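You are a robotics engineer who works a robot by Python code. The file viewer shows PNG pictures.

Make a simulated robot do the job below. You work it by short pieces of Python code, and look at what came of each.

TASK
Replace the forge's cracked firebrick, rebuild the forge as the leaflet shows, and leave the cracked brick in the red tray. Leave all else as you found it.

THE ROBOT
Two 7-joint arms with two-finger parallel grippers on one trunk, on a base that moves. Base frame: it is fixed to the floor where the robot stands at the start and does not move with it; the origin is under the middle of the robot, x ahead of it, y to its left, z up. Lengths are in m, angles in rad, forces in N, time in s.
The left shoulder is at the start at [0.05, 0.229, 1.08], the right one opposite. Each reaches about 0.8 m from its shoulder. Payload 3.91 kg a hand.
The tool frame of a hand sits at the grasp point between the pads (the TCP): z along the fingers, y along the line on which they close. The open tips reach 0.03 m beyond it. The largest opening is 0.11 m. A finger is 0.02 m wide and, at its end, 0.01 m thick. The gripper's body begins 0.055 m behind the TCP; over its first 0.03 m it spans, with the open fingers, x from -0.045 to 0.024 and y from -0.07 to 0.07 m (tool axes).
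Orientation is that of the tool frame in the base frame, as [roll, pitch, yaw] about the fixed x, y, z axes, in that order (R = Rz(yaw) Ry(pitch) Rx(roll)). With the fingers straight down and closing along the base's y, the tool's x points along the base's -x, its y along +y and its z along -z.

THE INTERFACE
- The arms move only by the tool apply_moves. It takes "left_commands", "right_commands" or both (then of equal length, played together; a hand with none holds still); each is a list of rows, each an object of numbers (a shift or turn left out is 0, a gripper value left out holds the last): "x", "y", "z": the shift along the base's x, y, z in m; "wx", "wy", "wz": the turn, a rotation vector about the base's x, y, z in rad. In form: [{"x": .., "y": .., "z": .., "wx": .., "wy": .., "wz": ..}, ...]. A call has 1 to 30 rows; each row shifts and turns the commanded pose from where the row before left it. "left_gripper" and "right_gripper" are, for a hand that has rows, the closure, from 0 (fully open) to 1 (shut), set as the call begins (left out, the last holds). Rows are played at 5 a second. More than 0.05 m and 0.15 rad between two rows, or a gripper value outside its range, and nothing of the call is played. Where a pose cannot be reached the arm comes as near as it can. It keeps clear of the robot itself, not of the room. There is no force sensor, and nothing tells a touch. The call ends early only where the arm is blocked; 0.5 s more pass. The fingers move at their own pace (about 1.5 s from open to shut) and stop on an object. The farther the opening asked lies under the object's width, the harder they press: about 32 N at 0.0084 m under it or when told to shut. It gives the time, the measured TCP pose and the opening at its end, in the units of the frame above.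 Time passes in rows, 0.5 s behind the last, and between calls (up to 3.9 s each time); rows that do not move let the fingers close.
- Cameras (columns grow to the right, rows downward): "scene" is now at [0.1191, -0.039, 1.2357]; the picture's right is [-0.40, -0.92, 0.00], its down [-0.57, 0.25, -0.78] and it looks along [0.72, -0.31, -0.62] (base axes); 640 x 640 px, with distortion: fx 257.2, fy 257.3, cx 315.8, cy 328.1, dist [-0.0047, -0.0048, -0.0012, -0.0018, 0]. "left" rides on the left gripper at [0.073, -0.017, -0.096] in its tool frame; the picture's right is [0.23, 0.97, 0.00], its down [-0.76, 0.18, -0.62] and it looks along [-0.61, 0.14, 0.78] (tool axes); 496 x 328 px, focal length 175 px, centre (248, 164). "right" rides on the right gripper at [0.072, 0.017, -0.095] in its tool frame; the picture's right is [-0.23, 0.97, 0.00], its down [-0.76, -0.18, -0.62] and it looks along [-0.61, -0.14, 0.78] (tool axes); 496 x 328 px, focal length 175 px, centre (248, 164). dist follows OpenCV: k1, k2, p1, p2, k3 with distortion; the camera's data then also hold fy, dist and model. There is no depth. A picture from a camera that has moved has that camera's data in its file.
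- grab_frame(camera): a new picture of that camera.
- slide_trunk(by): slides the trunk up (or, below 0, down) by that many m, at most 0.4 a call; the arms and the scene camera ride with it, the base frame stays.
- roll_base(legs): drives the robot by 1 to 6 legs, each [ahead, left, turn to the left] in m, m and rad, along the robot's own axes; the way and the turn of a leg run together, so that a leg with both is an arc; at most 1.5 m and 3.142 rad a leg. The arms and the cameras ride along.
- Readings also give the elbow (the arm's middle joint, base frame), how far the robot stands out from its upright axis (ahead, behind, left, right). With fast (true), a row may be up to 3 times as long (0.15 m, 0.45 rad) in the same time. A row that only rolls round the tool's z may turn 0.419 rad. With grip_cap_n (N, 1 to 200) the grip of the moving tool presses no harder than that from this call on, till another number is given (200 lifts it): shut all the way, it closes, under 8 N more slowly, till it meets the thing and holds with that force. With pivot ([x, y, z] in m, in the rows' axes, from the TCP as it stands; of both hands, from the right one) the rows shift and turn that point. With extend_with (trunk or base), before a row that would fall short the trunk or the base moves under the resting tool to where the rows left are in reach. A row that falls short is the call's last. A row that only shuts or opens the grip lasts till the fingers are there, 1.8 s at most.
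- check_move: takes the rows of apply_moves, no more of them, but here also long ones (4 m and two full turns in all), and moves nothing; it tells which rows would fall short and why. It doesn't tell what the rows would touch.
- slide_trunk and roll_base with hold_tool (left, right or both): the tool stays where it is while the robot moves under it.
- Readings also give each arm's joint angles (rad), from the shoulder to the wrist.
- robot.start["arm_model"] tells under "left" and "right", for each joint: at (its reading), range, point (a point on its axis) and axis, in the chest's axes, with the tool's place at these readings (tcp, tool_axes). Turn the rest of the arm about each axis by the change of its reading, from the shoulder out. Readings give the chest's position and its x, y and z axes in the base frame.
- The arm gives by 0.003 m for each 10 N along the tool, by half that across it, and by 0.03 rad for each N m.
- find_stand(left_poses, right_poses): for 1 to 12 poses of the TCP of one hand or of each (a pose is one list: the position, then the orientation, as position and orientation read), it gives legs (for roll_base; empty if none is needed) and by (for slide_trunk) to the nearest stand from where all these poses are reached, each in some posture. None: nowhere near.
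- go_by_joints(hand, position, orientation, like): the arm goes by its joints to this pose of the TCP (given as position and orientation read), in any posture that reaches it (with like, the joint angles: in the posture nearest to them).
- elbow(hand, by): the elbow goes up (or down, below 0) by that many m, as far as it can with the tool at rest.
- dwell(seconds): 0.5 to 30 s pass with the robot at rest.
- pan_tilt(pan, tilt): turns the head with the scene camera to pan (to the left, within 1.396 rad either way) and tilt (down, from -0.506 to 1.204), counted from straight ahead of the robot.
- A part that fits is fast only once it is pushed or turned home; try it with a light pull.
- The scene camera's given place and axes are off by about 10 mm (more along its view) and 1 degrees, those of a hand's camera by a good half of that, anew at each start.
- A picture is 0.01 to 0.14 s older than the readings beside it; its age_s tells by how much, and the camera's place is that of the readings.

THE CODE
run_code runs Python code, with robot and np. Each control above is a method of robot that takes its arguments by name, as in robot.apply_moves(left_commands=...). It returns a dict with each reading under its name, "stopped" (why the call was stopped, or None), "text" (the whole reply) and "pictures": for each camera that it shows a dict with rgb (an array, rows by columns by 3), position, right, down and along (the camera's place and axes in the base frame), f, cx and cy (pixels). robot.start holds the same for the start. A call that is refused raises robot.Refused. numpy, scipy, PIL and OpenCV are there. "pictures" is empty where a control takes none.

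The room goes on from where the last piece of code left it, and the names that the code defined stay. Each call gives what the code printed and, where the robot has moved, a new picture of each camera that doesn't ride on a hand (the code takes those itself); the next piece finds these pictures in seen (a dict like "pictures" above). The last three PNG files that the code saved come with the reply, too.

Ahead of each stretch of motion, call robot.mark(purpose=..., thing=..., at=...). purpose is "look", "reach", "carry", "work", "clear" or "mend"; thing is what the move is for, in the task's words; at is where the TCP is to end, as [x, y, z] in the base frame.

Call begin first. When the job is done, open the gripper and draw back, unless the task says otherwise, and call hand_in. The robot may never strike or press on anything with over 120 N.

Request:
begin()

```text
The code runs in /workdir/runs/start0.
clock: 0.0
left_position: [0.4781, 0.0412, 1.0698]
left_orientation: [-3.141, 0.001, -3.139]
left_finger_gap: 0.1098
left_joint angles: [1.862, 0.272, -1.412, 1.349, -1.339, 1.857, -2.005]
left_elbow: [0.3399, 0.2943, 1.1663]
right_position: [0.3458, -0.3794, 0.9948]
right_orientation: [3.141, 0.001, 3.141]
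right_finger_gap: 0.1101
right_joint angles: [-0.089, 1.932, 0.236, 2.063, 1.953, -1.52, 0.541]
right_elbow: [0.0824, -0.5165, 1.1914]
trunk travel left (down, up): [-0.3, 0.203]
robot x, y, heading: [0.0027, 0.0027, -0.0]
stands out: [0.524, 0.295, 0.359, 0.589]
chest position: [0.0001, 0.0007, 1.0791]
chest axes: [[1.0, 0.0, 0.0], [0.0, 1.0, 0.0], [0.0, 0.0, 1.0]]
head pan, tilt: [-0.41, 0.668]
at 0 s; pictures: scene
```

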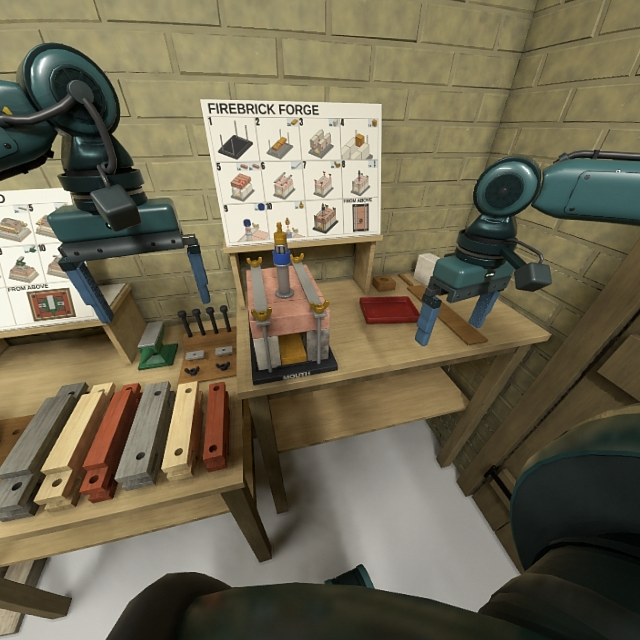

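```python
import numpy as np, cv2, os
from PIL import Image
print(robot.start.keys())
print(robot.start['arm_model'])
P={}
for c in ['scene','left','right']:
    r=robot.grab_frame(camera=c)
    p=r['pictures'][c]; P[c]=p
    print(c,{k:v for k,v in p.items() if k!='rgb'})
def save(name,a,box=None,s=1):
    im=Image.fromarray(np.asarray(a).astype(np.uint8))
    if box: im=im.crop(box)
    if s!=1: im=im.resize((int(im.width*s),int(im.height*s)),Image.LANCZOS)
    im.save(name); return name
save('leaf.png',P['scene']['rgb'],(195,90,395,255),6)
save('l.png',P['left']['rgb'],None,2)
save('r.png',P['right']['rgb'],None,2)
```

```text
dict_keys(['stopped', 'text', 'clock', 'left_position', 'left_orientation', 'left_finger_gap', 'left_joint angles', 'left_elbow', 'right_position', 'right_orientation', 'right_finger_gap', 'right_joint angles', 'right_elbow', 'trunk travel left (down, up)', 'robot x, y, heading', 'stands out', 'chest position', 'chest axes', 'head pan, tilt', 'pictures', 'arm_model'])
{'left': {'at': [1.86244, 0.2714, -1.41215, 1.35001, -1.33884, 1.8572, -2.00591], 'range': [[-1.15192, 2.96706], [-0.40143, 2.56563], [-2.56563, 2.56563], [0.03491, 2.51327], [-2.86234, 2.86234], [-2.00713, 2.00713], [-3.00197, 3.00197]], 'point': [[0.05, 0.1646, 0.0], [0.05, 0.229, 0.0], [0.1358, 0.2539, 0.0258], [0.3402, 0.2931, 0.0904], [0.3962, 0.219, 0.122], [0.4789, 0.0416, 0.1796], [0.4789, 0.0416, 0.1246]], 'axis': [[0.0, -1.0, 0.0], [-0.2875, 0.0, 0.9578], [-0.9227, -0.2681, -0.277], [0.3245, -0.1522, -0.9336], [-0.4052, 0.8695, -0.2826], [0.9064, 0.4224, 0.0], [0.0, 0.0001, 1.0]], 'slides': [False, False, False, False, False, False, False], 'tcp': [0.4789, 0.0416, -0.0104], 'tool_axes': [[-1.0, -0.001, 0.0], [-0.001, 1.0, -0.0001], [0.0, -0.0001, -1.0]]}, 'right': {'at':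 [-0.08866, 1.93243, 0.23544, 2.06228, 1.95285, -1.52018, 0.5407], 'range': [[-1.15192, 2.96706], [-0.40143, 2.56563], [-2.56563, 2.56563], [0.03491, 2.51327], [-2.86234, 2.86234], [-2.00713, 2.00713], [-3.00197, 3.00197]], 'point': [[0.05, -0.1646, 0.0], [0.05, -0.229, 0.0], [0.0529, -0.316, 0.0328], [0.0795, -0.5173, 0.1119], [0.1715, -0.4837, 0.1145], [0.3462, -0.3788, 0.1041], [0.3462, -0.3788, 0.0491]], 'axis': [[0.0, -1.0, 0.0], [-0.9961, 0.0, 0.0886], [0.0313, -0.9353, 0.3524], [-0.1518, 0.3441, 0.9266], [0.8562, 0.5141, -0.0506], [0.5148, -0.8573, 0.0004], [0.0002, -0.0003, -1.0]], 'slides': [False, False, False, False, False, False, False], 'tcp': [0.3463, -0.3788, -0.0859], 'tool_axes': [[-1.0, -0.0001, -0.0002], [-0.0001, 1.0, -0.0003], [0.0002, -0.0003, -1.0]]}}
scene {'position': array([ 0.1191, -0.039 ,  1.2357]), 'right': array([-0.3987, -0.9171,  0.    ]), 'down': array([-0.5689,  0.2473, -0.7843]), 'along': array([ 0.7193, -0.3127, -0.6203]), 'f': 257.2, 'cx': 315.8, 'cy': 328.1, 'fy': 257.3, 'dist': array([-0.0047, -0.0048, -0.0012, -0.0018,  0.    ]), 'model': 'radial', 'age_s': 0.048}
left {'position': array([0.4066, 0.0247, 1.1647]), 'right': array([-0.2283,  0.9736, -0.002 ]), 'down': array([0.7615, 0.1799, 0.6227]), 'along': array([ 0.6067,  0.1406, -0.7825]), 'f': 175.3, 'cx': 248.0, 'cy': 164.0, 'age_s': 0.048}
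right {'position': array([ 0.2737, -0.3612,  1.0892]), 'right': array([0.226 , 0.9741, 0.0012]), 'down': array([ 0.7628, -0.1778,  0.6217]), 'along': array([ 0.6058, -0.1397, -0.7833]), 'f': 175.3, 'cx': 248.0, 'cy': 164.0, 'age_s': 0.053}
at 0 s; pictures: leaf.png, l.png, r.png
```

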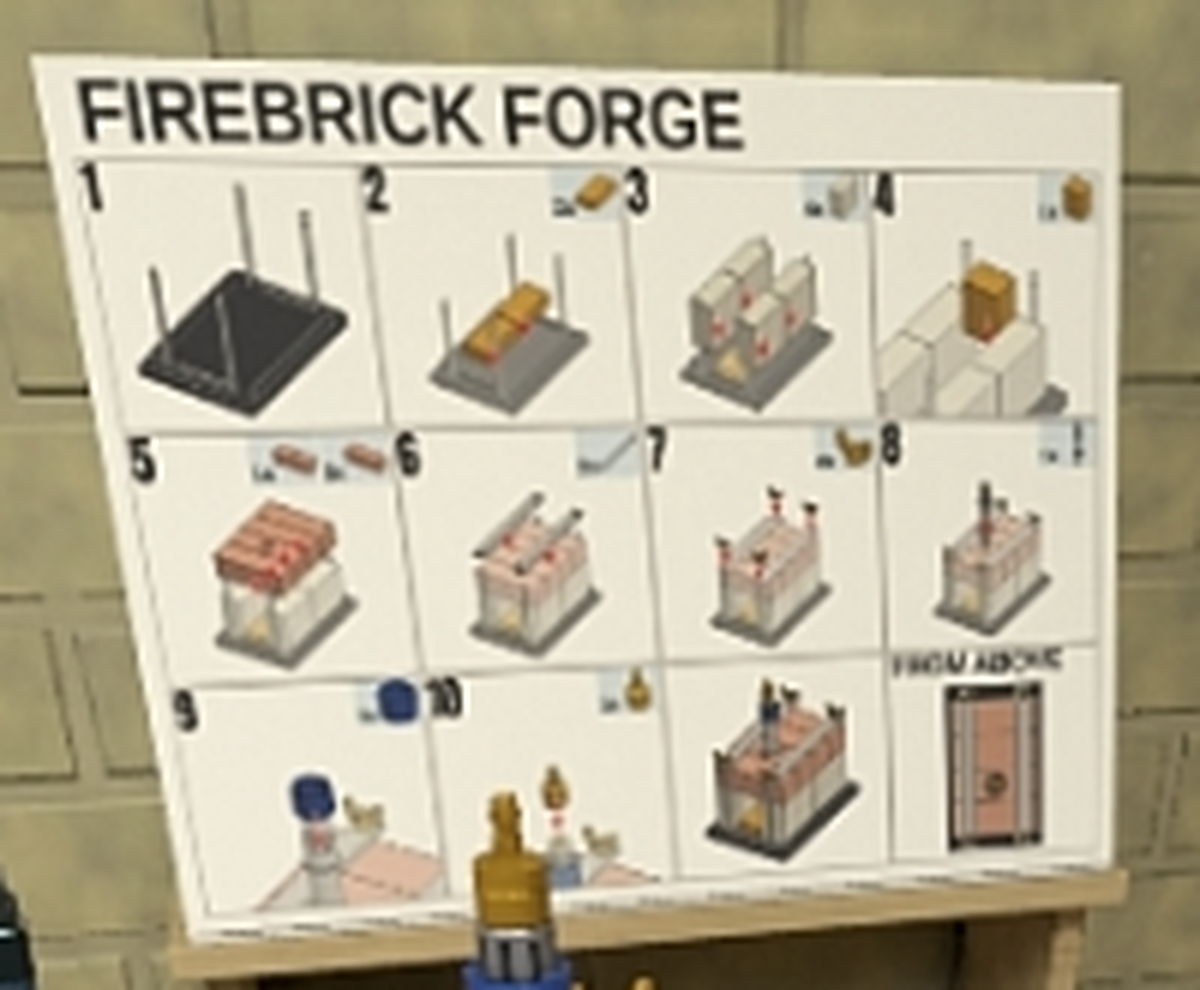

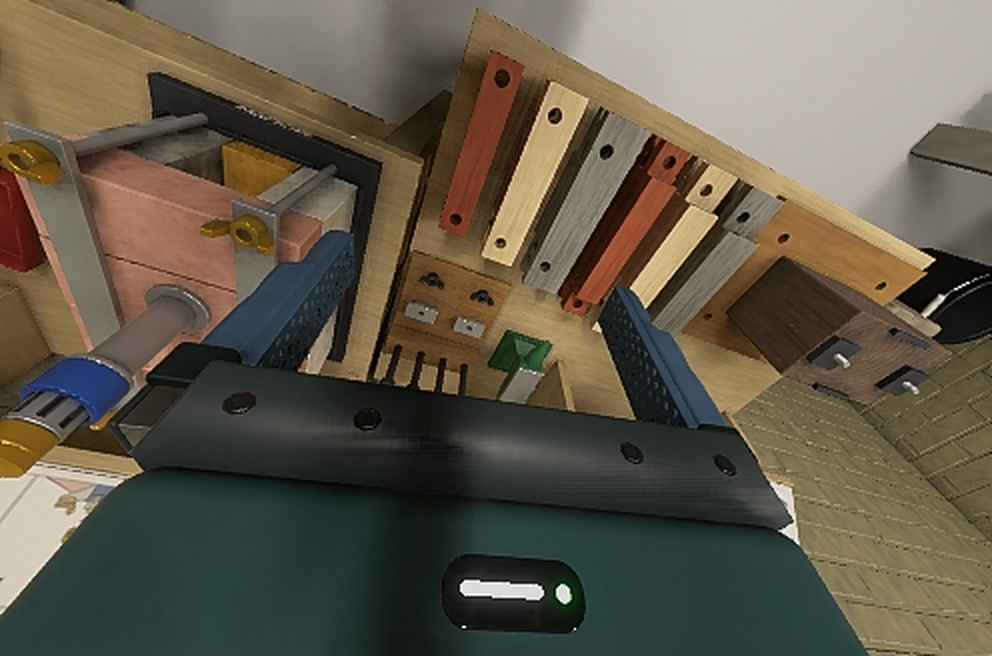

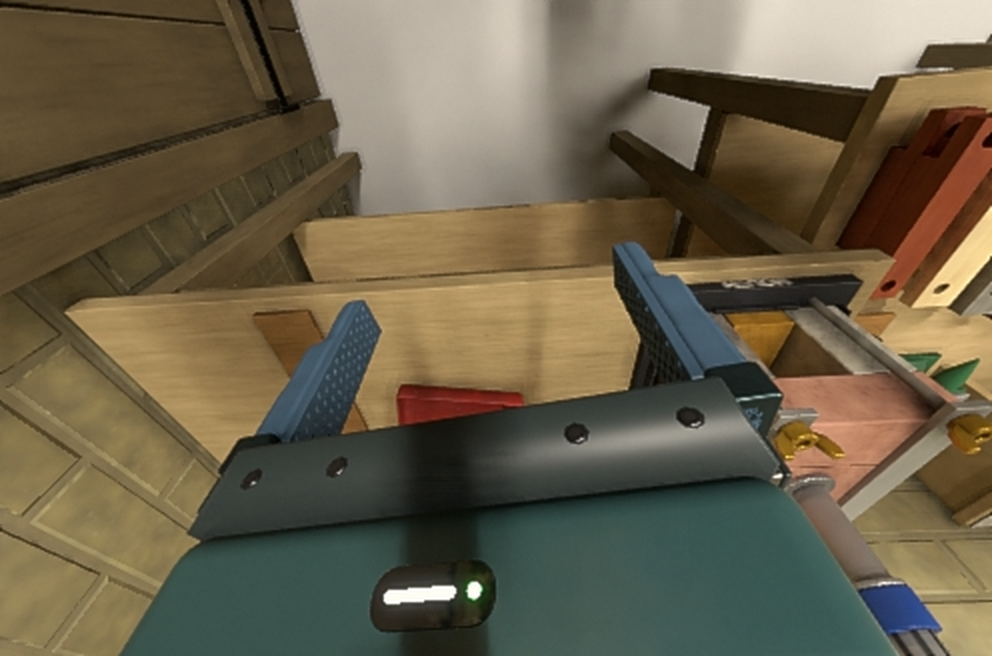

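```python
def avg(c,n=8):
    acc=0
    for i in range(n):
        p=robot.grab_frame(camera=c)['pictures'][c]; acc=acc+p['rgb'].astype(float)
    p=dict(p); p['rgb']=(acc/n).round().astype(np.uint8); return p
S0=avg('scene')
save('a.png',S0['rgb'],(220,205,360,395),6)
save('b.png',S0['rgb'],(340,230,560,370),5)
save('leaf.png',S0['rgb'],(195,90,395,255),6)
```

```text
at 0 s; pictures: a.png, b.png, leaf.png
```

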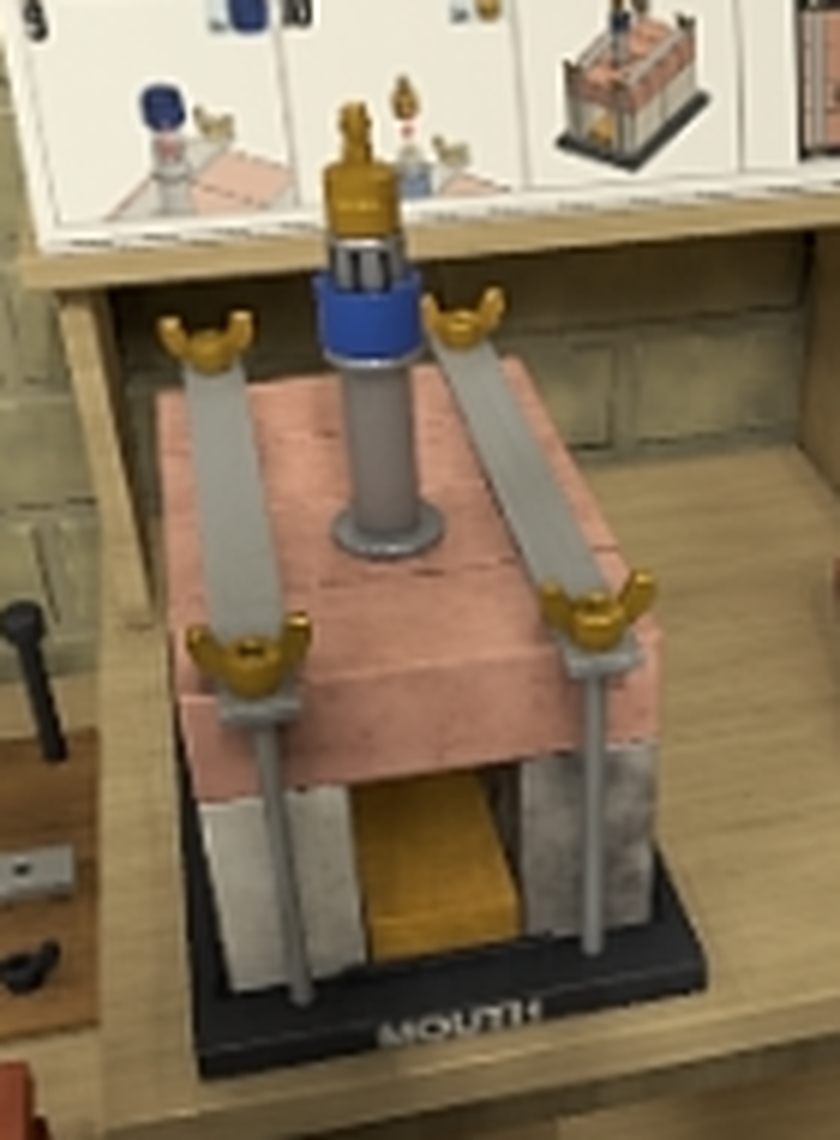

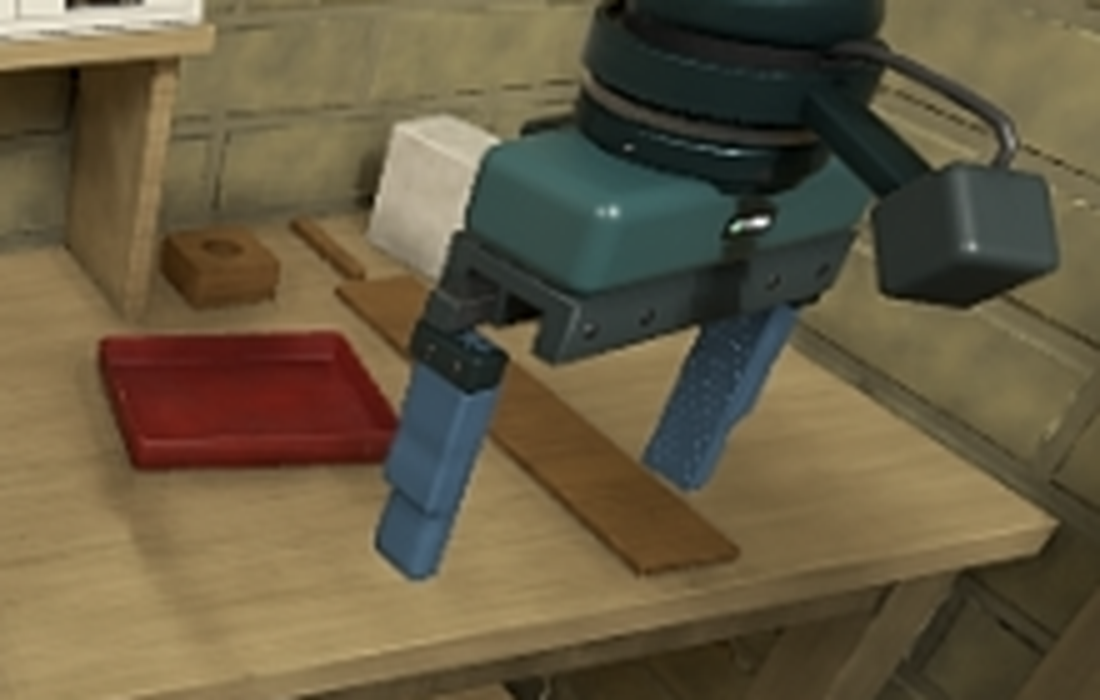

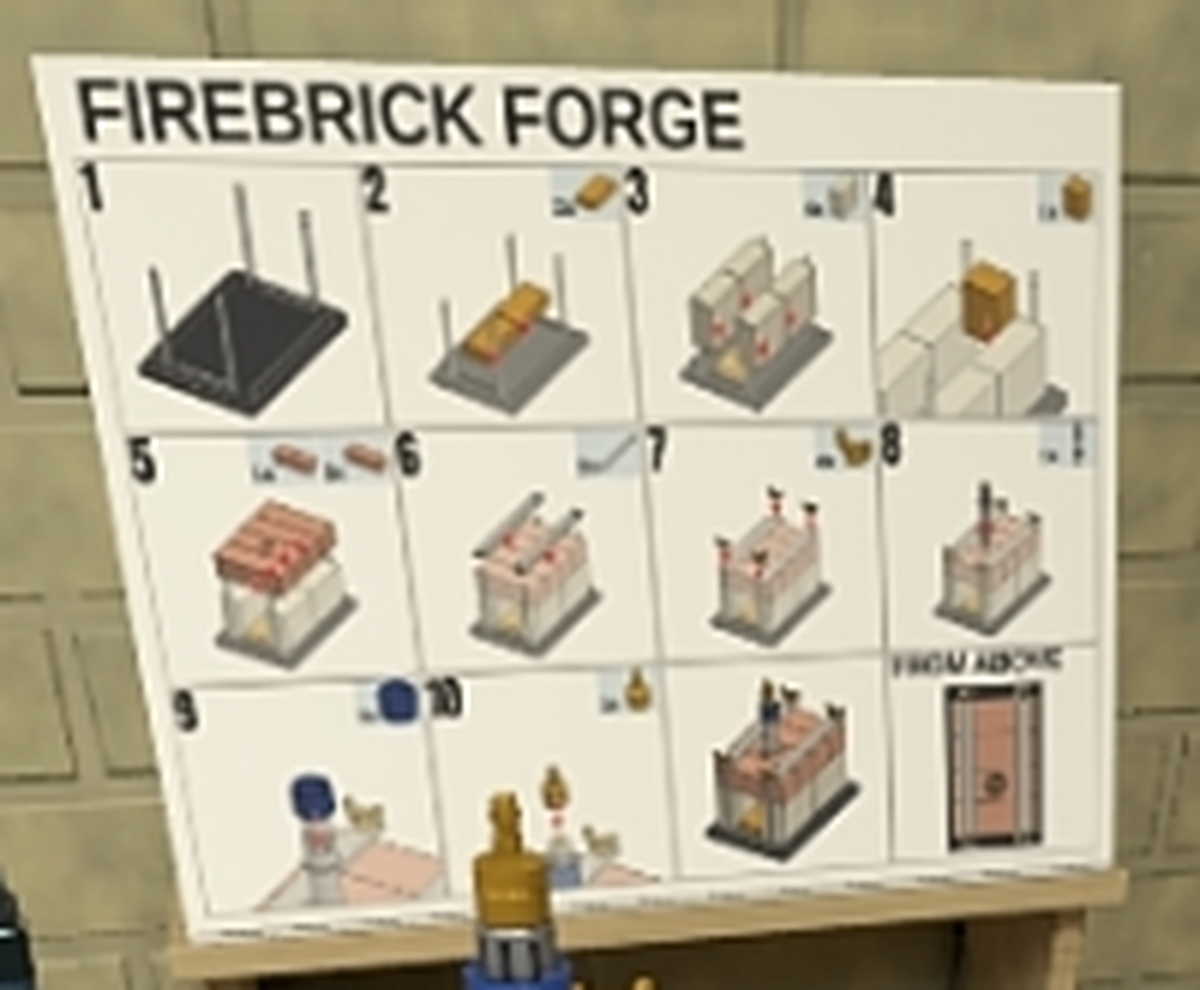

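```python
from scipy.spatial.transform import Rotation as Rot
from scipy.optimize import least_squares
np.set_printoptions(precision=4,suppress=True,linewidth=160)
def KD(p):
    K=np.array([[p['f'],0,p['cx']],[0,p.get('fy',p['f']),p['cy']],[0,0,1.]])
    return K,np.array(p.get('dist',np.zeros(5)),float)
def RC(p): return np.array([p['right'],p['down'],p['along']],float)
def ray(p,uv):
    K,D=KD(p); n=cv2.undistortPoints(np.array([[uv]],float),K,D)[0,0]
    d=RC(p).T@np.array([n[0],n[1],1]); return np.array(p['position'],float),d/np.linalg.norm(d)
def proj(p,X):
    X=np.atleast_2d(np.array(X,float)); K,D=KD(p)
    Xc=(X-p['position'])@RC(p).T
    return cv2.projectPoints(Xc,np.zeros(3),np.zeros(3),K,D)[0][:,0]
def onz(p,uv,z):
    o,d=ray(p,uv); return o+d*(z-o[2])/d[2]
def tri(obs):
    A=np.zeros((3,3));b=np.zeros(3)
    for p,uv in obs:
        o,d=ray(p,uv);M=np.eye(3)-np.outer(d,d);A+=M;b+=M@o
    X=np.linalg.solve(A,b)
    return X,[ (proj(p,X)[0]-uv).round(1) for p,uv in obs]
L0=avg('left');R0=avg('right')
print(tri([(S0,(261.3,314)),(L0,(125.5,116.5)),(R0,(484,216.5))]))
print(tri([(S0,(319.5,306)),(L0,(12.5,80)),(R0,(399,220))]))
# base plate front corners
print(tri([(S0,(220+200/6,205+1050/6)),(L0,(380/2,163/2)),(R0,(862/2,283/2))]))
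print(tri([(S0,(220+705/6,205+962/6)),(L0,(149/2,75/2))]))
# table corner right front
print(tri([(S0,(340+1057/5,230+522/5)),(R0,(66/2,313/2))]))
print(tri([(S0,(340+738/5,230+552/5)),(R0,(254/2,314/2))]))
save('l.png',L0['rgb'],(0,0,248,260),4)
save('r.png',R0['rgb'],(280,100,496,328),4)
```

```text
(array([ 0.532 , -0.1057,  0.9523]), [array([ 0.6, -1.1]), array([1. , 0.3]), array([ 0.1, -1.4])])
(array([ 0.5104, -0.2161,  0.9557]), [array([-0.5, -1.5]), array([ 1. , -1.9]), array([-1.1, -0.7])])
(array([ 0.5161, -0.0635,  0.8017]), [array([ 0.3, -2.3]), array([0.9, 0.3]), array([-0.3, -2.3])])
(array([ 0.4904, -0.2598,  0.7895]), [array([ 1.1, -1.9]), array([ 3.5, -0.8])])
(array([ 0.4428, -1.1405,  0.6194]), [array([-2.3,  0.6]), array([-3.3,  0.1])])
(array([ 0.4177, -0.6606,  0.7895]), [array([-3.8, -2.6]), array([-4. , -4.2])])
at 0 s; pictures: l.png, r.png
```

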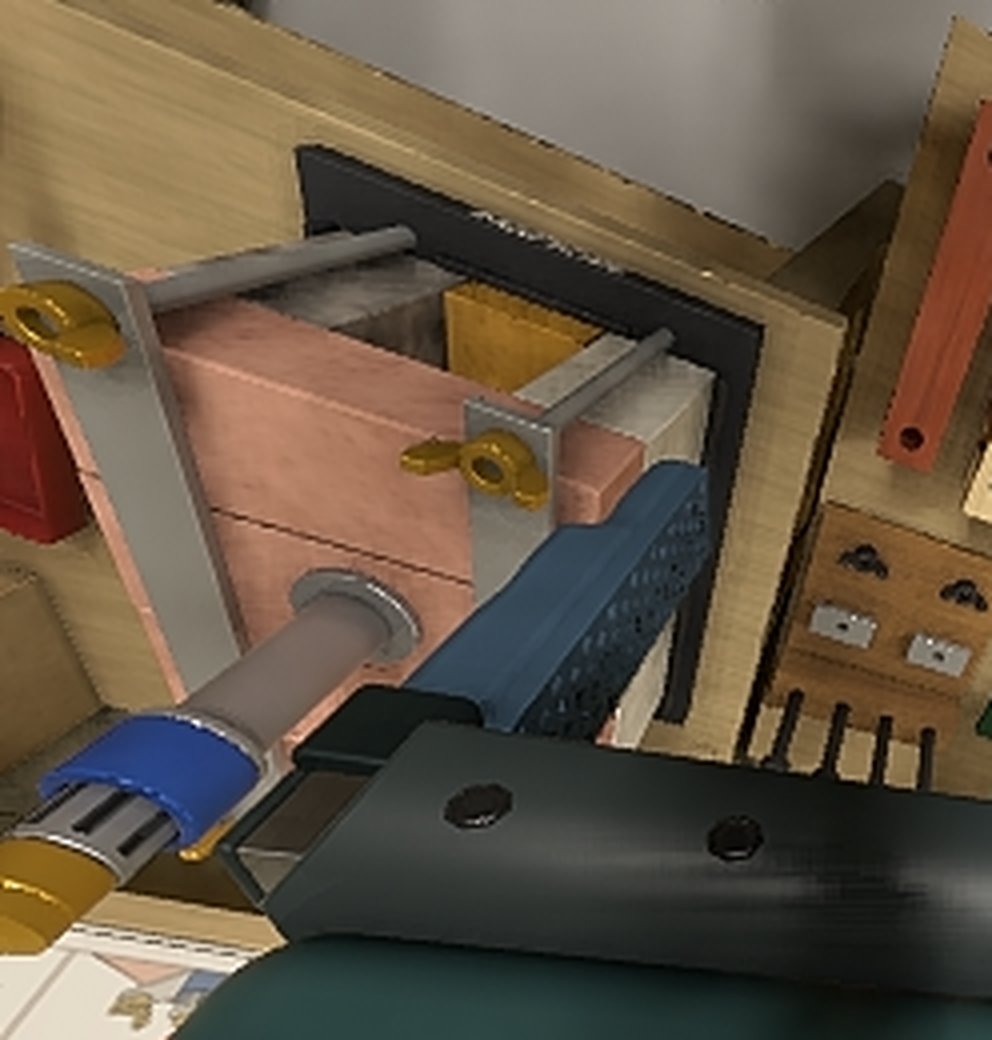

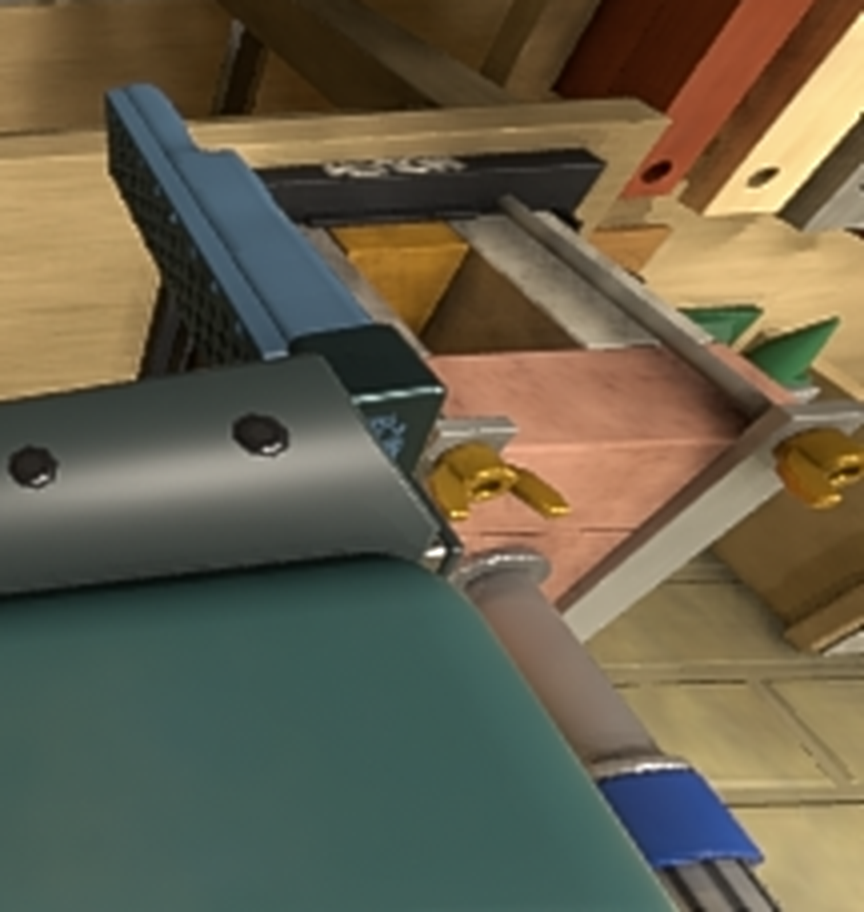

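```python
def topview(p,z,xr,yr,res=0.001,grid=0.05,name='top.png',T=None):
    xs=np.arange(xr[1],xr[0],-res); ys=np.arange(yr[1],yr[0],-res)
    X,Y=np.meshgrid(xs,ys,indexing='ij')
    W=np.stack([X.ravel(),Y.ravel(),np.full(X.size,z)],1)
    if T is not None: W=T(W)
    Xc=(W-p['position'])@RC(p).T
    K,D=KD(p); zc=np.maximum(Xc[:,2],1e-3); x=Xc[:,0]/zc;y=Xc[:,1]/zc;r2=x*x+y*y
    k=1+D[0]*r2+D[1]*r2*r2
    xd=x*k+2*D[2]*x*y+D[3]*(r2+2*x*x); yd=y*k+D[2]*(r2+2*y*y)+2*D[3]*x*y
    u=(K[0,0]*xd+K[0,2]).reshape(X.shape).astype(np.float32); v=(K[1,1]*yd+K[1,2]).reshape(X.shape).astype(np.float32)
    u[(r2>5).reshape(X.shape)]=-10
    im=cv2.remap(p['rgb'],u,v,cv2.INTER_CUBIC)
    if grid:
        for gx in np.arange(np.ceil(xr[0]/grid)*grid,xr[1],grid):
            r=int(round((xr[1]-gx)/res)); cv2.line(im,(0,r),(12,r),(0,255,255),1); cv2.putText(im,'%.3f'%gx,(14,r+4),0,0.4,(0,255,255),1)
            for gy in np.arange(np.ceil(yr[0]/grid)*grid,yr[1],grid):
                c=int(round((yr[1]-gy)/res)); cv2.circle(im,(c,r),1,(0,255,255),-1)
        for gy in np.arange(np.ceil(yr[0]/grid)*grid,yr[1],grid):
            c=int(round((yr[1]-gy)/res)); cv2.line(im,(c,0),(c,12),(0,255,255),1); cv2.putText(im,'%.3f'%gy,(c-22,24),0,0.4,(0,255,255),1)
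    if name: Image.fromarray(im).save(name)
    return im
topview(S0,0.78,(0.25,1.05),(-1.0,0.1),0.001,0.1)
for n,uv in dict(tabFL=(238,394),tabFR=(551.4,334.4),tray1=(367,322.5),tray2=(420,321),tray3=(408,297),tray4=(360,298),stand=(384,279.5),slat1=(468,344.4),slat2=(487.6,340.4),slat3=(407,288),slat4=(423,285.5),spare=(414,277)).items():
    print(n,onz(S0,uv,0.78))
```

```text
tabFL [ 0.5041 -0.0235  0.78  ]
tabFR [ 0.3572 -0.8623  0.78  ]
tray1 [ 0.6118 -0.4174  0.78  ]
tray2 [ 0.5551 -0.5658  0.78  ]
tray3 [ 0.6783 -0.6219  0.78  ]
tray4 [ 0.7375 -0.4696  0.78  ]
stand [ 0.8149 -0.6211  0.78  ]
slat1 [ 0.4219 -0.6117  0.78  ]
slat2 [ 0.4122 -0.674   0.78  ]
slat3 [ 0.7288 -0.6587  0.78  ]
slat4 [ 0.7203 -0.724   0.78  ]
spare [ 0.7861 -0.7386  0.78  ]
at 0 s; pictures: top.png
```

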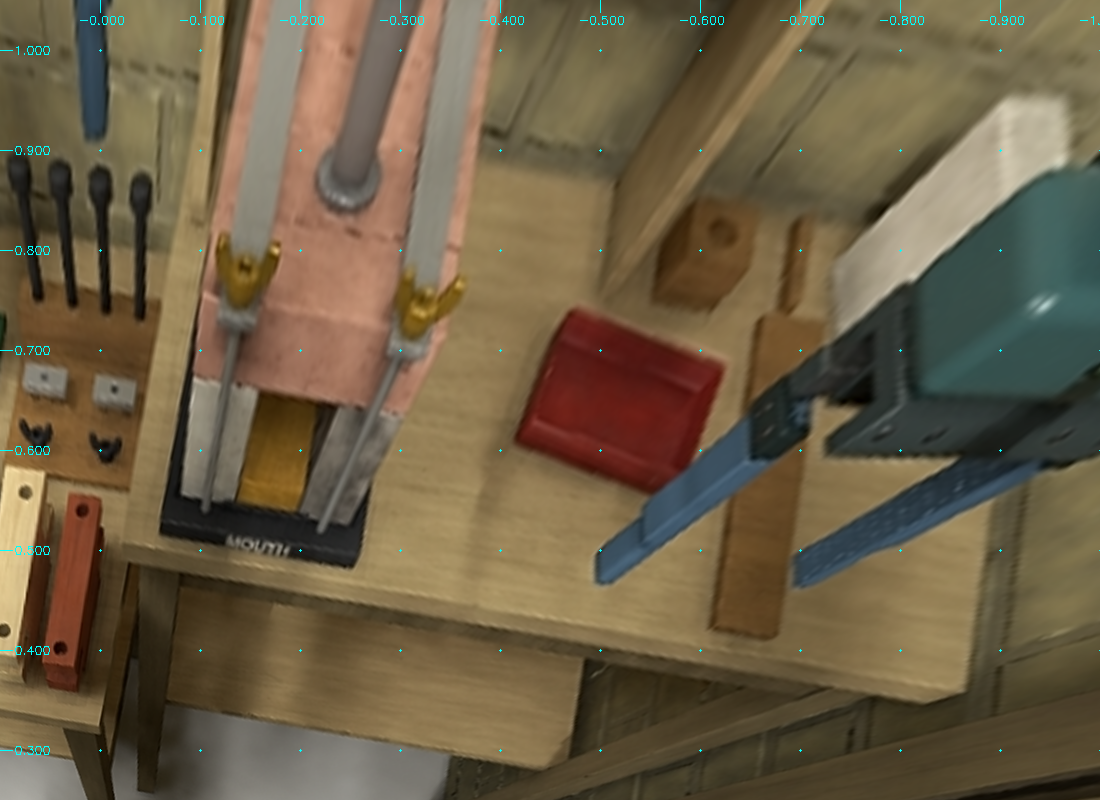

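```python
save('a.png',S0['rgb'],(400,300,640,640),4)
for n,uv in dict(legFR=(445,466),legFL=(282,511),leg2=(265,559),door1=(466,495),door2=(500,545),door3=(520,575),wall=(432,425),base=(360,566)).items():
    print(n,onz(S0,uv,0.0))
# burner and back nuts
for n,uv,z in [('nutBL',(220+207/6,205+345/6),0.952),('nutBR',(220+463/6,205+322/6),0.952),('nutFL',(261.3,314),0.952),('nutFR',(319.5,306),0.952),('flange',(220+387/6,205+530/6),0.935)]:
    print(n,onz(S0,uv,z))
print(tri([(S0,(220+387/6,205+528/6)),(L0,(355/4,617/4)),(R0,(280+500/4,100+575/4))]))
print(robot.find_stand(right_poses=[[0.78,-0.78,0.9,np.pi,0,np.pi-0.17],[0.8,-0.15,0.96,np.pi,0,np.pi-0.17],[0.53,-0.1,0.96,np.pi,0,np.pi-0.17],[0.6,-0.18,1.2,np.pi,0,np.pi-0.17]])['text'])
```

```text
legFR [ 0.3673 -0.8011  0.    ]
legFL [ 0.5007 -0.0553 -0.    ]
leg2 [0.3812 0.0472 0.    ]
door1 [ 0.2389 -0.7932  0.    ]
door2 [ 0.0599 -0.7749 -0.    ]
door3 [-0.0302 -0.7646  0.    ]
wall [ 0.5535 -0.8955  0.    ]
base [ 0.2257 -0.2599  0.    ]
nutBL [ 0.7659 -0.1452  0.952 ]
nutBR [ 0.7447 -0.2563  0.952 ]
nutFL [ 0.5293 -0.1039  0.952 ]
nutFR [ 0.5103 -0.2171  0.952 ]
flange [ 0.6128 -0.1761  0.935 ]
(array([ 0.608 , -0.174 ,  0.9446]), [array([-0.6, -2.2]), array([ 2., -3.]), array([-1. ,  0.1])])
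legs: [[0.15, -0.375, 0.0], [0.0, 0.0, 1.047]]
by: 0.0
at 0 s; pictures: scene, a.png
```

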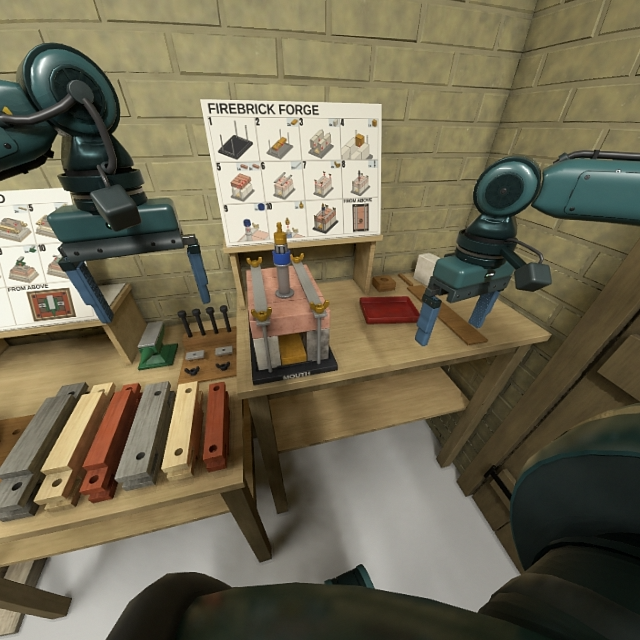

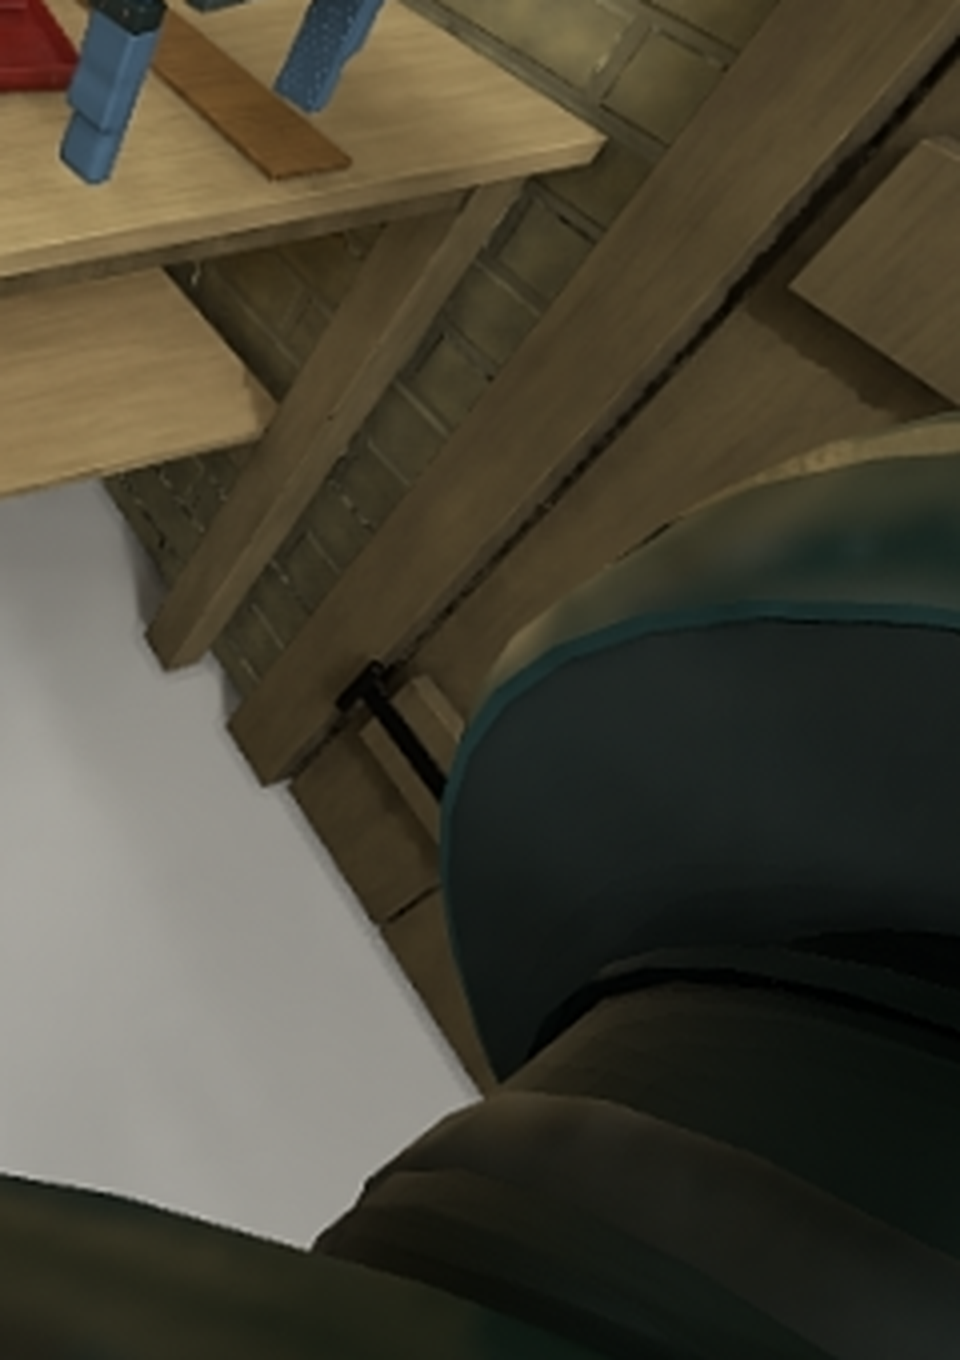

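```python
TH=-0.172
U=np.array([np.cos(TH),np.sin(TH),0]);V=np.array([-np.sin(TH),np.cos(TH),0]);Z=np.array([0,0,1.])
RB=np.stack([U,V,Z],1)
def toB(X): return np.array(X,float)@RB
def toW(B): return np.array(B,float)@RB.T
for n,o in dict(shelfFR=[(S0,(467,408)),(R0,(303/2,222/2))],lbench=[(S0,(244,484)),(L0,(477/2,9/2))],benchFL=[(S0,(238,394)),(L0,(845/4,322/4)),(R0,(280+668/4,100+120/4))],leg2=[(S0,(266,560)),(R0,(650/2,72/2))],legFL=[(S0,(282,511)),(R0,(612/2,135/2))],legFR=[(S0,(445,466)),(R0,(358/2,155/2))]).items():
    X,e=tri(o);print(n,toB(X),e)
AM=robot.start['arm_model']
def fk(hand,q):
    m=AM[hand]; R=np.eye(3); t=np.zeros(3); pts=[];axs=[]
    for i in range(7):
        p=np.array(m['point'][i]);a=np.array(m['axis'][i]);a=a/np.linalg.norm(a)
        pts.append(R@p+t);axs.append(R@a)
        Ri=Rot.from_rotvec(a*(q[i]-m['at'][i])).as_matrix()
        t=R@(p-Ri@p)+t; R=R@Ri
    return R@np.array(m['tcp'])+t, R@np.array(m['tool_axes']).T, np.array(pts),np.array(axs)
for h in ['left','right']:
    p,R,pts,_=fk(h,AM[h]['at']); print(np.linalg.norm(pts[3]-pts[1]),np.linalg.norm(pts[5]-pts[3]),np.linalg.norm(p-pts[5]))
    print(fk(h,np.zeros(7))[2])
r=robot.check_move(right_commands=[dict(x=0.3)]);print(r['text'])
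r=robot.check_move(right_commands=[dict(x=0.1)]);print(r)
```

```text
shelfFR [ 0.5996 -0.7711  0.3143] [array([-3.7, -2.4]), array([-2.9, -2.9])]
lbench [0.3706 0.0678 0.6569] [array([ 3.3, -2.6]), array([ 3.5, -0.2])]
benchFL [0.5061 0.0618 0.7832] [array([ 0.3, -3. ]), array([ 1.2, -0. ]), array([-0.6, -2.7])]
leg2 [ 0.4004  0.1278 -0.157 ] [array([-0.9, -1.7]), array([-0.4, -1.3])]
legFL [ 0.5545  0.0401 -0.1472] [array([-0.9, -1.5]), array([-0.4, -1.1])]
legFR [ 0.5324 -0.7405 -0.0437] [array([-4.5, -3.6]), array([-2.9, -3.6])]
0.31063967872762166 0.30074337897948816 0.19
[[ 0.05    0.1646  0.    ]
 [ 0.05    0.229   0.    ]
 [ 0.05    0.229  -0.093 ]
 [ 0.07    0.2289 -0.31  ]
 [ 0.05    0.229  -0.406 ]
 [ 0.05    0.229  -0.6101]
 [ 0.05    0.229  -0.6651]]
0.3106585746442548 0.3006193273893081 0.19000002631578766
[[ 0.05   -0.1646  0.    ]
 [ 0.05   -0.229   0.    ]
 [ 0.05   -0.229  -0.093 ]
 [ 0.07   -0.229  -0.31  ]
 [ 0.05   -0.229  -0.4059]
 [ 0.0499 -0.229  -0.61  ]
 [ 0.0499 -0.229  -0.665 ]]
right hand would fall short: row 1 (row 1: joint 1, 2 at its end (1 is at the shoulder); short by 0.044 m and 0.0 rad; no clear posture reaches the last pose from here; it does with the base 0.1 m ahead and 0.0 to the left; it does with the tool turned by [0.0, -0.524, 0.0] rad about the base axes; with extend_with the robot looks for a place from which the rows are in reach)
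{'stopped': None, 'text': 'every row is in reach', 'every row is in reach': '', 'pictures': {}}
at 0 s; pictures: scene
```

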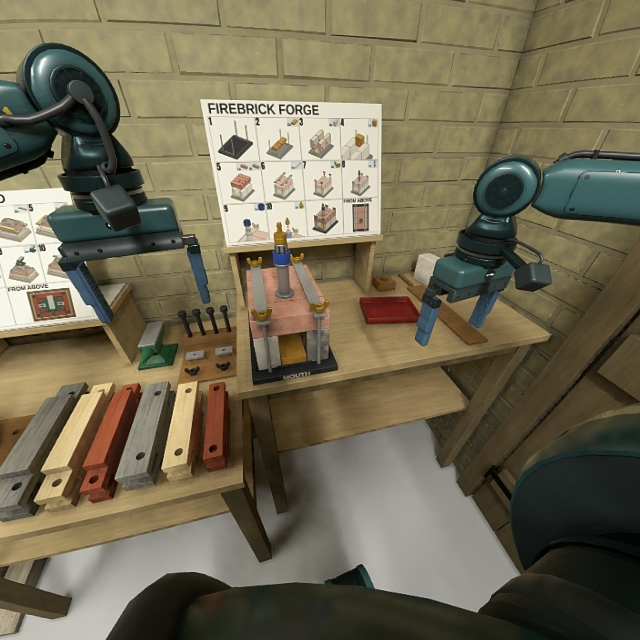

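```python
save('a.png',np.clip(S0['rgb'].astype(float)*2,0,255),(280,540,420,620),8)
for z in [0.1,0.2,0.3]:
    print(z,[onz(S0,uv,z) for uv in [(325,582),(360,565),(373,587)]])
def onvert(p,uv,xy):
    o,d=ray(p,uv); t=((np.array(xy)-o[:2])@d[:2])/(d[:2]@d[:2]); return o+t*d
for n,uv in dict(top=(355,103),jet_sh=(360,170),jet_bot=(363,230),blue_top=(367,280),blue_bot=(370,350),flange=(387,528)).items():
    print(n,onvert(S0,(220+uv[0]/6,205+uv[1]/6),(0.61,-0.175)))
def ona(p,uv,a):
    o,d=ray(p,uv); o=toB(o);d=toB(d); return o+d*(a-o[0])/d[0]
print('shelf foot',toB(onz(S0,(366.5,293.5),0.78)),toB(onz(S0,(354,279),0.78)),toB(onz(S0,(243,310),0.78)))
for a in [0.83]:
    print([ona(S0,uv,a) for uv in [(223,249),(383,236),(226,246),(381,233),(200,99),(382,104)]])
```

```text
0.1 [array([ 0.2284, -0.1201,  0.1   ]), array([ 0.2192, -0.2433,  0.1   ]), array([ 0.1567, -0.2536,  0.1   ])]
0.2 [array([ 0.2188, -0.1129,  0.2   ]), array([ 0.2104, -0.2253,  0.2   ]), array([ 0.1534, -0.2347,  0.2   ])]
0.3 [array([ 0.2092, -0.1058,  0.3   ]), array([ 0.2016, -0.2073,  0.3   ]), array([ 0.1501, -0.2158,  0.3   ])]
top [ 0.6094 -0.177   1.0912]
jet_sh [ 0.6095 -0.1767  1.0704]
jet_bot [ 0.6097 -0.1761  1.0508]
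blue_top [ 0.6097 -0.1759  1.0338]
blue_bot [ 0.61   -0.1749  1.0087]
flange [ 0.6099 -0.1754  0.9376]
shelf foot [ 0.8293 -0.369   0.78  ] [ 0.9395 -0.3641  0.78  ] [0.8264 0.046  0.78  ]
[array([0.83  , 0.0641, 0.9761]), array([ 0.83  , -0.397 ,  0.9742]), array([0.83  , 0.0549, 0.9834]), array([ 0.83  , -0.3889,  0.9837]), array([0.83  , 0.0434, 1.2764]), array([ 0.83  , -0.3434,  1.2737])]
at 0 s; pictures: a.png
```

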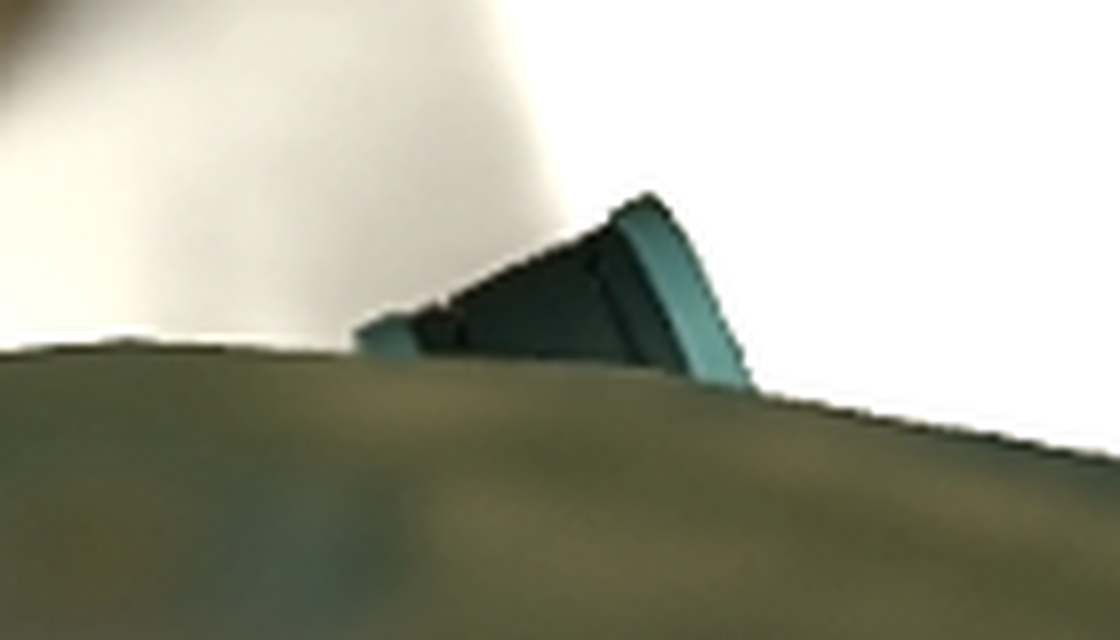

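```python
def s6(u,v): return (220+u/6,205+v/6)
def l4(u,v): return (u/4,v/4)
def r4(u,v): return (280+u/4,100+v/4)
for n,o in dict(roofFLtop=[(S0,s6(180,695)),(L0,l4(600,488))],roofFLbot=[(S0,s6(197,800)),(L0,l4(643,440))],
  wallFL_out_bot=[(S0,s6(232,990)),(L0,l4(715,375))],floorFLtop=[(S0,s6(368,922)),(L0,l4(590,350)),(R0,r4(468,243))],floorFRtop=[(S0,s6(517,900)),(L0,l4(443,293)),(R0,r4(352,252))],
  rodL=[(S0,s6(302,1000)),(L0,l4(668,337)),(R0,r4(507,203))],rodR=[(S0,s6(594,948)),(L0,l4(410,237))],barFLcorner=[(S0,s6(298,708)),(L0,l4(468,402)),(R0,r4(790,412))]).items():
    X,e=tri(o);print(n,toB(X),e)
for n,uv in dict(FL=(180,695),FR=(662,635),BL=(158,393),BR=(518,357),j1=(410,575),j1r=(615,548),j3=(300,436)).items():
    print(n,toB(onz(S0,s6(*uv),0.937)))
for n,uv in dict(wallLt=(200,803),wallLin=(348,787),wallRin=(520,757),wallRt=(657,742),wallLb=(232,990),wallRb=(652,922)).items():
    print(n,ona(S0,s6(*uv),0.555))
```

```text
roofFLtop [0.5476 0.0105 0.9355] [array([ 0.6, -0.8]), array([ 1.4, -0.5])]
roofFLbot [0.5466 0.0103 0.8928] [array([ 1.1, -1.3]), array([ 2.2, -0.7])]
wallFL_out_bot [0.5516 0.0104 0.7935] [array([ 1.6, -1.6]), array([ 2.4, -0.6])]
floorFLtop [ 0.5485 -0.0397  0.8239] [array([-0.5, -2.4]), array([ 1.4, -1.9]), array([-1.4, -0.6])]
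floorFRtop [ 0.5458 -0.0968  0.828 ] [array([-0.4, -3.3]), array([ 2.2, -2.3]), array([-1.4, -1.3])]
rodL [ 0.5376 -0.0125  0.8032] [array([ 0. , -3.5]), array([ 1.9, -1.3]), array([-1.2, -2.1])]
rodR [ 0.5458 -0.1311  0.7886] [array([ 1.1, -1.8]), array([ 2.9, -0.7])]
barFLcorner [ 0.526  -0.0258  0.9433] [array([ 0.2, -2.4]), array([ 2.3, -1.8]), array([-1.2, -1. ])]
FL [0.5432 0.0115 0.937 ]
FR [ 0.5393 -0.1494  0.937 ]
BL [0.7688 0.0117 0.937 ]
BR [ 0.7681 -0.1479  0.937 ]
j1 [ 0.5973 -0.0718  0.937 ]
j1r [ 0.5979 -0.1483  0.937 ]
j3 [ 0.7142 -0.0442  0.937 ]
wallLt [0.555  0.0129 0.8813]
wallLin [ 0.555  -0.0389  0.8784]
wallRin [ 0.555  -0.102   0.8802]
wallRt [ 0.555  -0.1542  0.8774]
wallLb [0.555  0.0148 0.7856]
wallRb [ 0.555  -0.1554  0.7826]
at 0 s; pictures: none, as the robot has not moved
```

```python
from scipy.spatial.transform import Slerp
RD=np.diag([-1.,1,-1])
def Rt(yaw=0,tilt=0,roll=0):
    "tool orientation; yaw in the bench frame, tilt of the fingers toward yaw direction"
    return Rot.from_euler('z',yaw+TH)*Rot.from_euler('y',-tilt)*Rot.from_matrix(RD)*Rot.from_euler('z',roll)
ST=dict(robot.start)
def upd(r):
    for k,v in r.items():
        if k not in('pictures','text'): ST[k]=v
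    return r
def pose(h): return np.array(ST[h+'_position'],float),Rot.from_euler('xyz',ST[h+'_orientation'])
def show(hs=('left','right')):
    for h in hs:
        p,R=pose(h); M=RB.T@R.as_matrix()
        print(h,'B',toB(p),'z',M[:,2].round(3),'yaw %.3f'%np.arctan2(-M[0,1],M[1,1]),'gap',ST[h+'_finger_gap'],'elbB',toB(ST[h+'_elbow']).round(3),'q',ST[h+'_joint angles'])
    print('t',ST['clock'],'stopped',ST.get('stopped'),'chest',toB(ST['chest position']))
def dense(p0,R0,wps,rad=0.03):
    "wps: (bench pos, Rot or None, speed m/row). Rounded corners; returns dense samples with time cost"
    Ps=[p0];Rs=[R0];vs=[]
    for w in wps:
        Ps.append(toW(w[0]) if w[0] is not None else Ps[-1]);Rs.append(w[1] if w[1] is not None else Rs[-1]);vs.append(w[2] if len(w)>2 else 0.04)
    n=len(vs);N=60;out=[]
    L=[np.linalg.norm(Ps[i+1]-Ps[i]) for i in range(n)]
    for i in range(n):
        rv=(Rs[i+1]*Rs[i].inv()).as_rotvec()
        for k in range(1,N+1):
            s=k/N;p=Ps[i]+s*(Ps[i+1]-Ps[i])
            for j,dist in((i,s*L[i]),(i+1,(1-s)*L[i])):
                if 0<j<n and L[j-1]>1e-6 and L[j]>1e-6:
                    r=min(rad,0.45*L[j-1],0.45*L[j])
                    if dist<r:
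                        d0=(Ps[j]-Ps[j-1])/L[j-1];d1=(Ps[j+1]-Ps[j])/L[j]
                        p=p+(d1-d0)*(r-dist)**2/(4*r)
            out.append((p,Rot.from_rotvec(rv*s)*Rs[i],vs[i]))
    return [(p0,R0,vs[0])]+out
def cost(D,wmax=0.13):
    c=[0]
    for a,b in zip(D[:-1],D[1:]):
        c.append(c[-1]+max(np.linalg.norm(b[0]-a[0])/b[2],(b[1]*a[1].inv()).magnitude()/wmax,1e-7))
    return np.array(c)
def sample(D,c,n):
    T=c[-1];ra=min(1.5,n/2.);t=np.arange(n+1.)
    s=np.where(t<ra,t**2/(2*ra),np.where(t>n-ra,n-ra-(n-t)**2/(2*ra),t-ra/2))/(n-ra)*T
    s=np.clip(s,0,T)
    Pp=np.array([d[0] for d in D]);sl=Slerp(c,Rot.concatenate([d[1] for d in D]))
    return np.stack([np.interp(s,c,Pp[:,k]) for k in range(3)],1),sl(s)
def torows(Pp,Rr):
    rows=[]
    for i in range(len(Pp)-1):
        d=Pp[i+1]-Pp[i];w=(Rr[i+1]*Rr[i].inv()).as_rotvec()
        rows.append(dict(x=float(d[0]),y=float(d[1]),z=float(d[2]),wx=float(w[0]),wy=float(w[1]),wz=float(w[2])))
    return rows
def plan(rad=0.03,**W):
    Ds={h:dense(*pose(h),w,rad) for h,w in W.items() if w}
    cs={h:cost(D) for h,D in Ds.items()}
    n=max(2,int(np.ceil(max(c[-1] for c in cs.values())+1.5)))
    return {h:torows(*sample(Ds[h],cs[h],n)) for h in Ds}
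def chk(rows):
    n=len(next(iter(rows.values())))
    if n>30:
        def mg(rs):
            o=[]
            k=int(np.ceil(n/30))
            for i in range(0,n,k):
                g=rs[i:i+k];R=Rot.identity()
                for r in g:R=Rot.from_rotvec([r['wx'],r['wy'],r['wz']])*R
                w=R.as_rotvec();o.append(dict(x=sum(r['x'] for r in g),y=sum(r['y'] for r in g),z=sum(r['z'] for r in g),wx=float(w[0]),wy=float(w[1]),wz=float(w[2])))
            return o
        rows={h:mg(r) for h,r in rows.items()}
    return robot.check_move(**{h+'_commands':r for h,r in rows.items()})['text']
def play(rows,grip=None,**kw):
    n=len(next(iter(rows.values())));k=int(np.ceil(n/30));m=int(np.ceil(n/k))
    for i in range(0,n,m):
        a={h+'_commands':r[i:i+m] for h,r in rows.items()}
        for h,g in (grip or {}).items(): a[h+'_gripper']=float(np.clip(1-g/0.11,0,1))
        r=upd(robot.apply_moves(**a,**kw))
        if r['stopped'] or 'short' in r['text']:
            print('!!',r['text']); return r
    return r
def mark(purpose,thing,B): robot.mark(purpose=purpose,thing=thing,at=[float(x) for x in toW(B)])
rows=plan(left=[(toB([0.35,0.33,1.0]),Rt(0))],right=[(toB([0.34,-0.10,0.97]),Rt(1.3,0.6))])
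print(len(rows['left']),chk(rows))
```

```text
12 every row is in reach
at 0 s; pictures: scene
```

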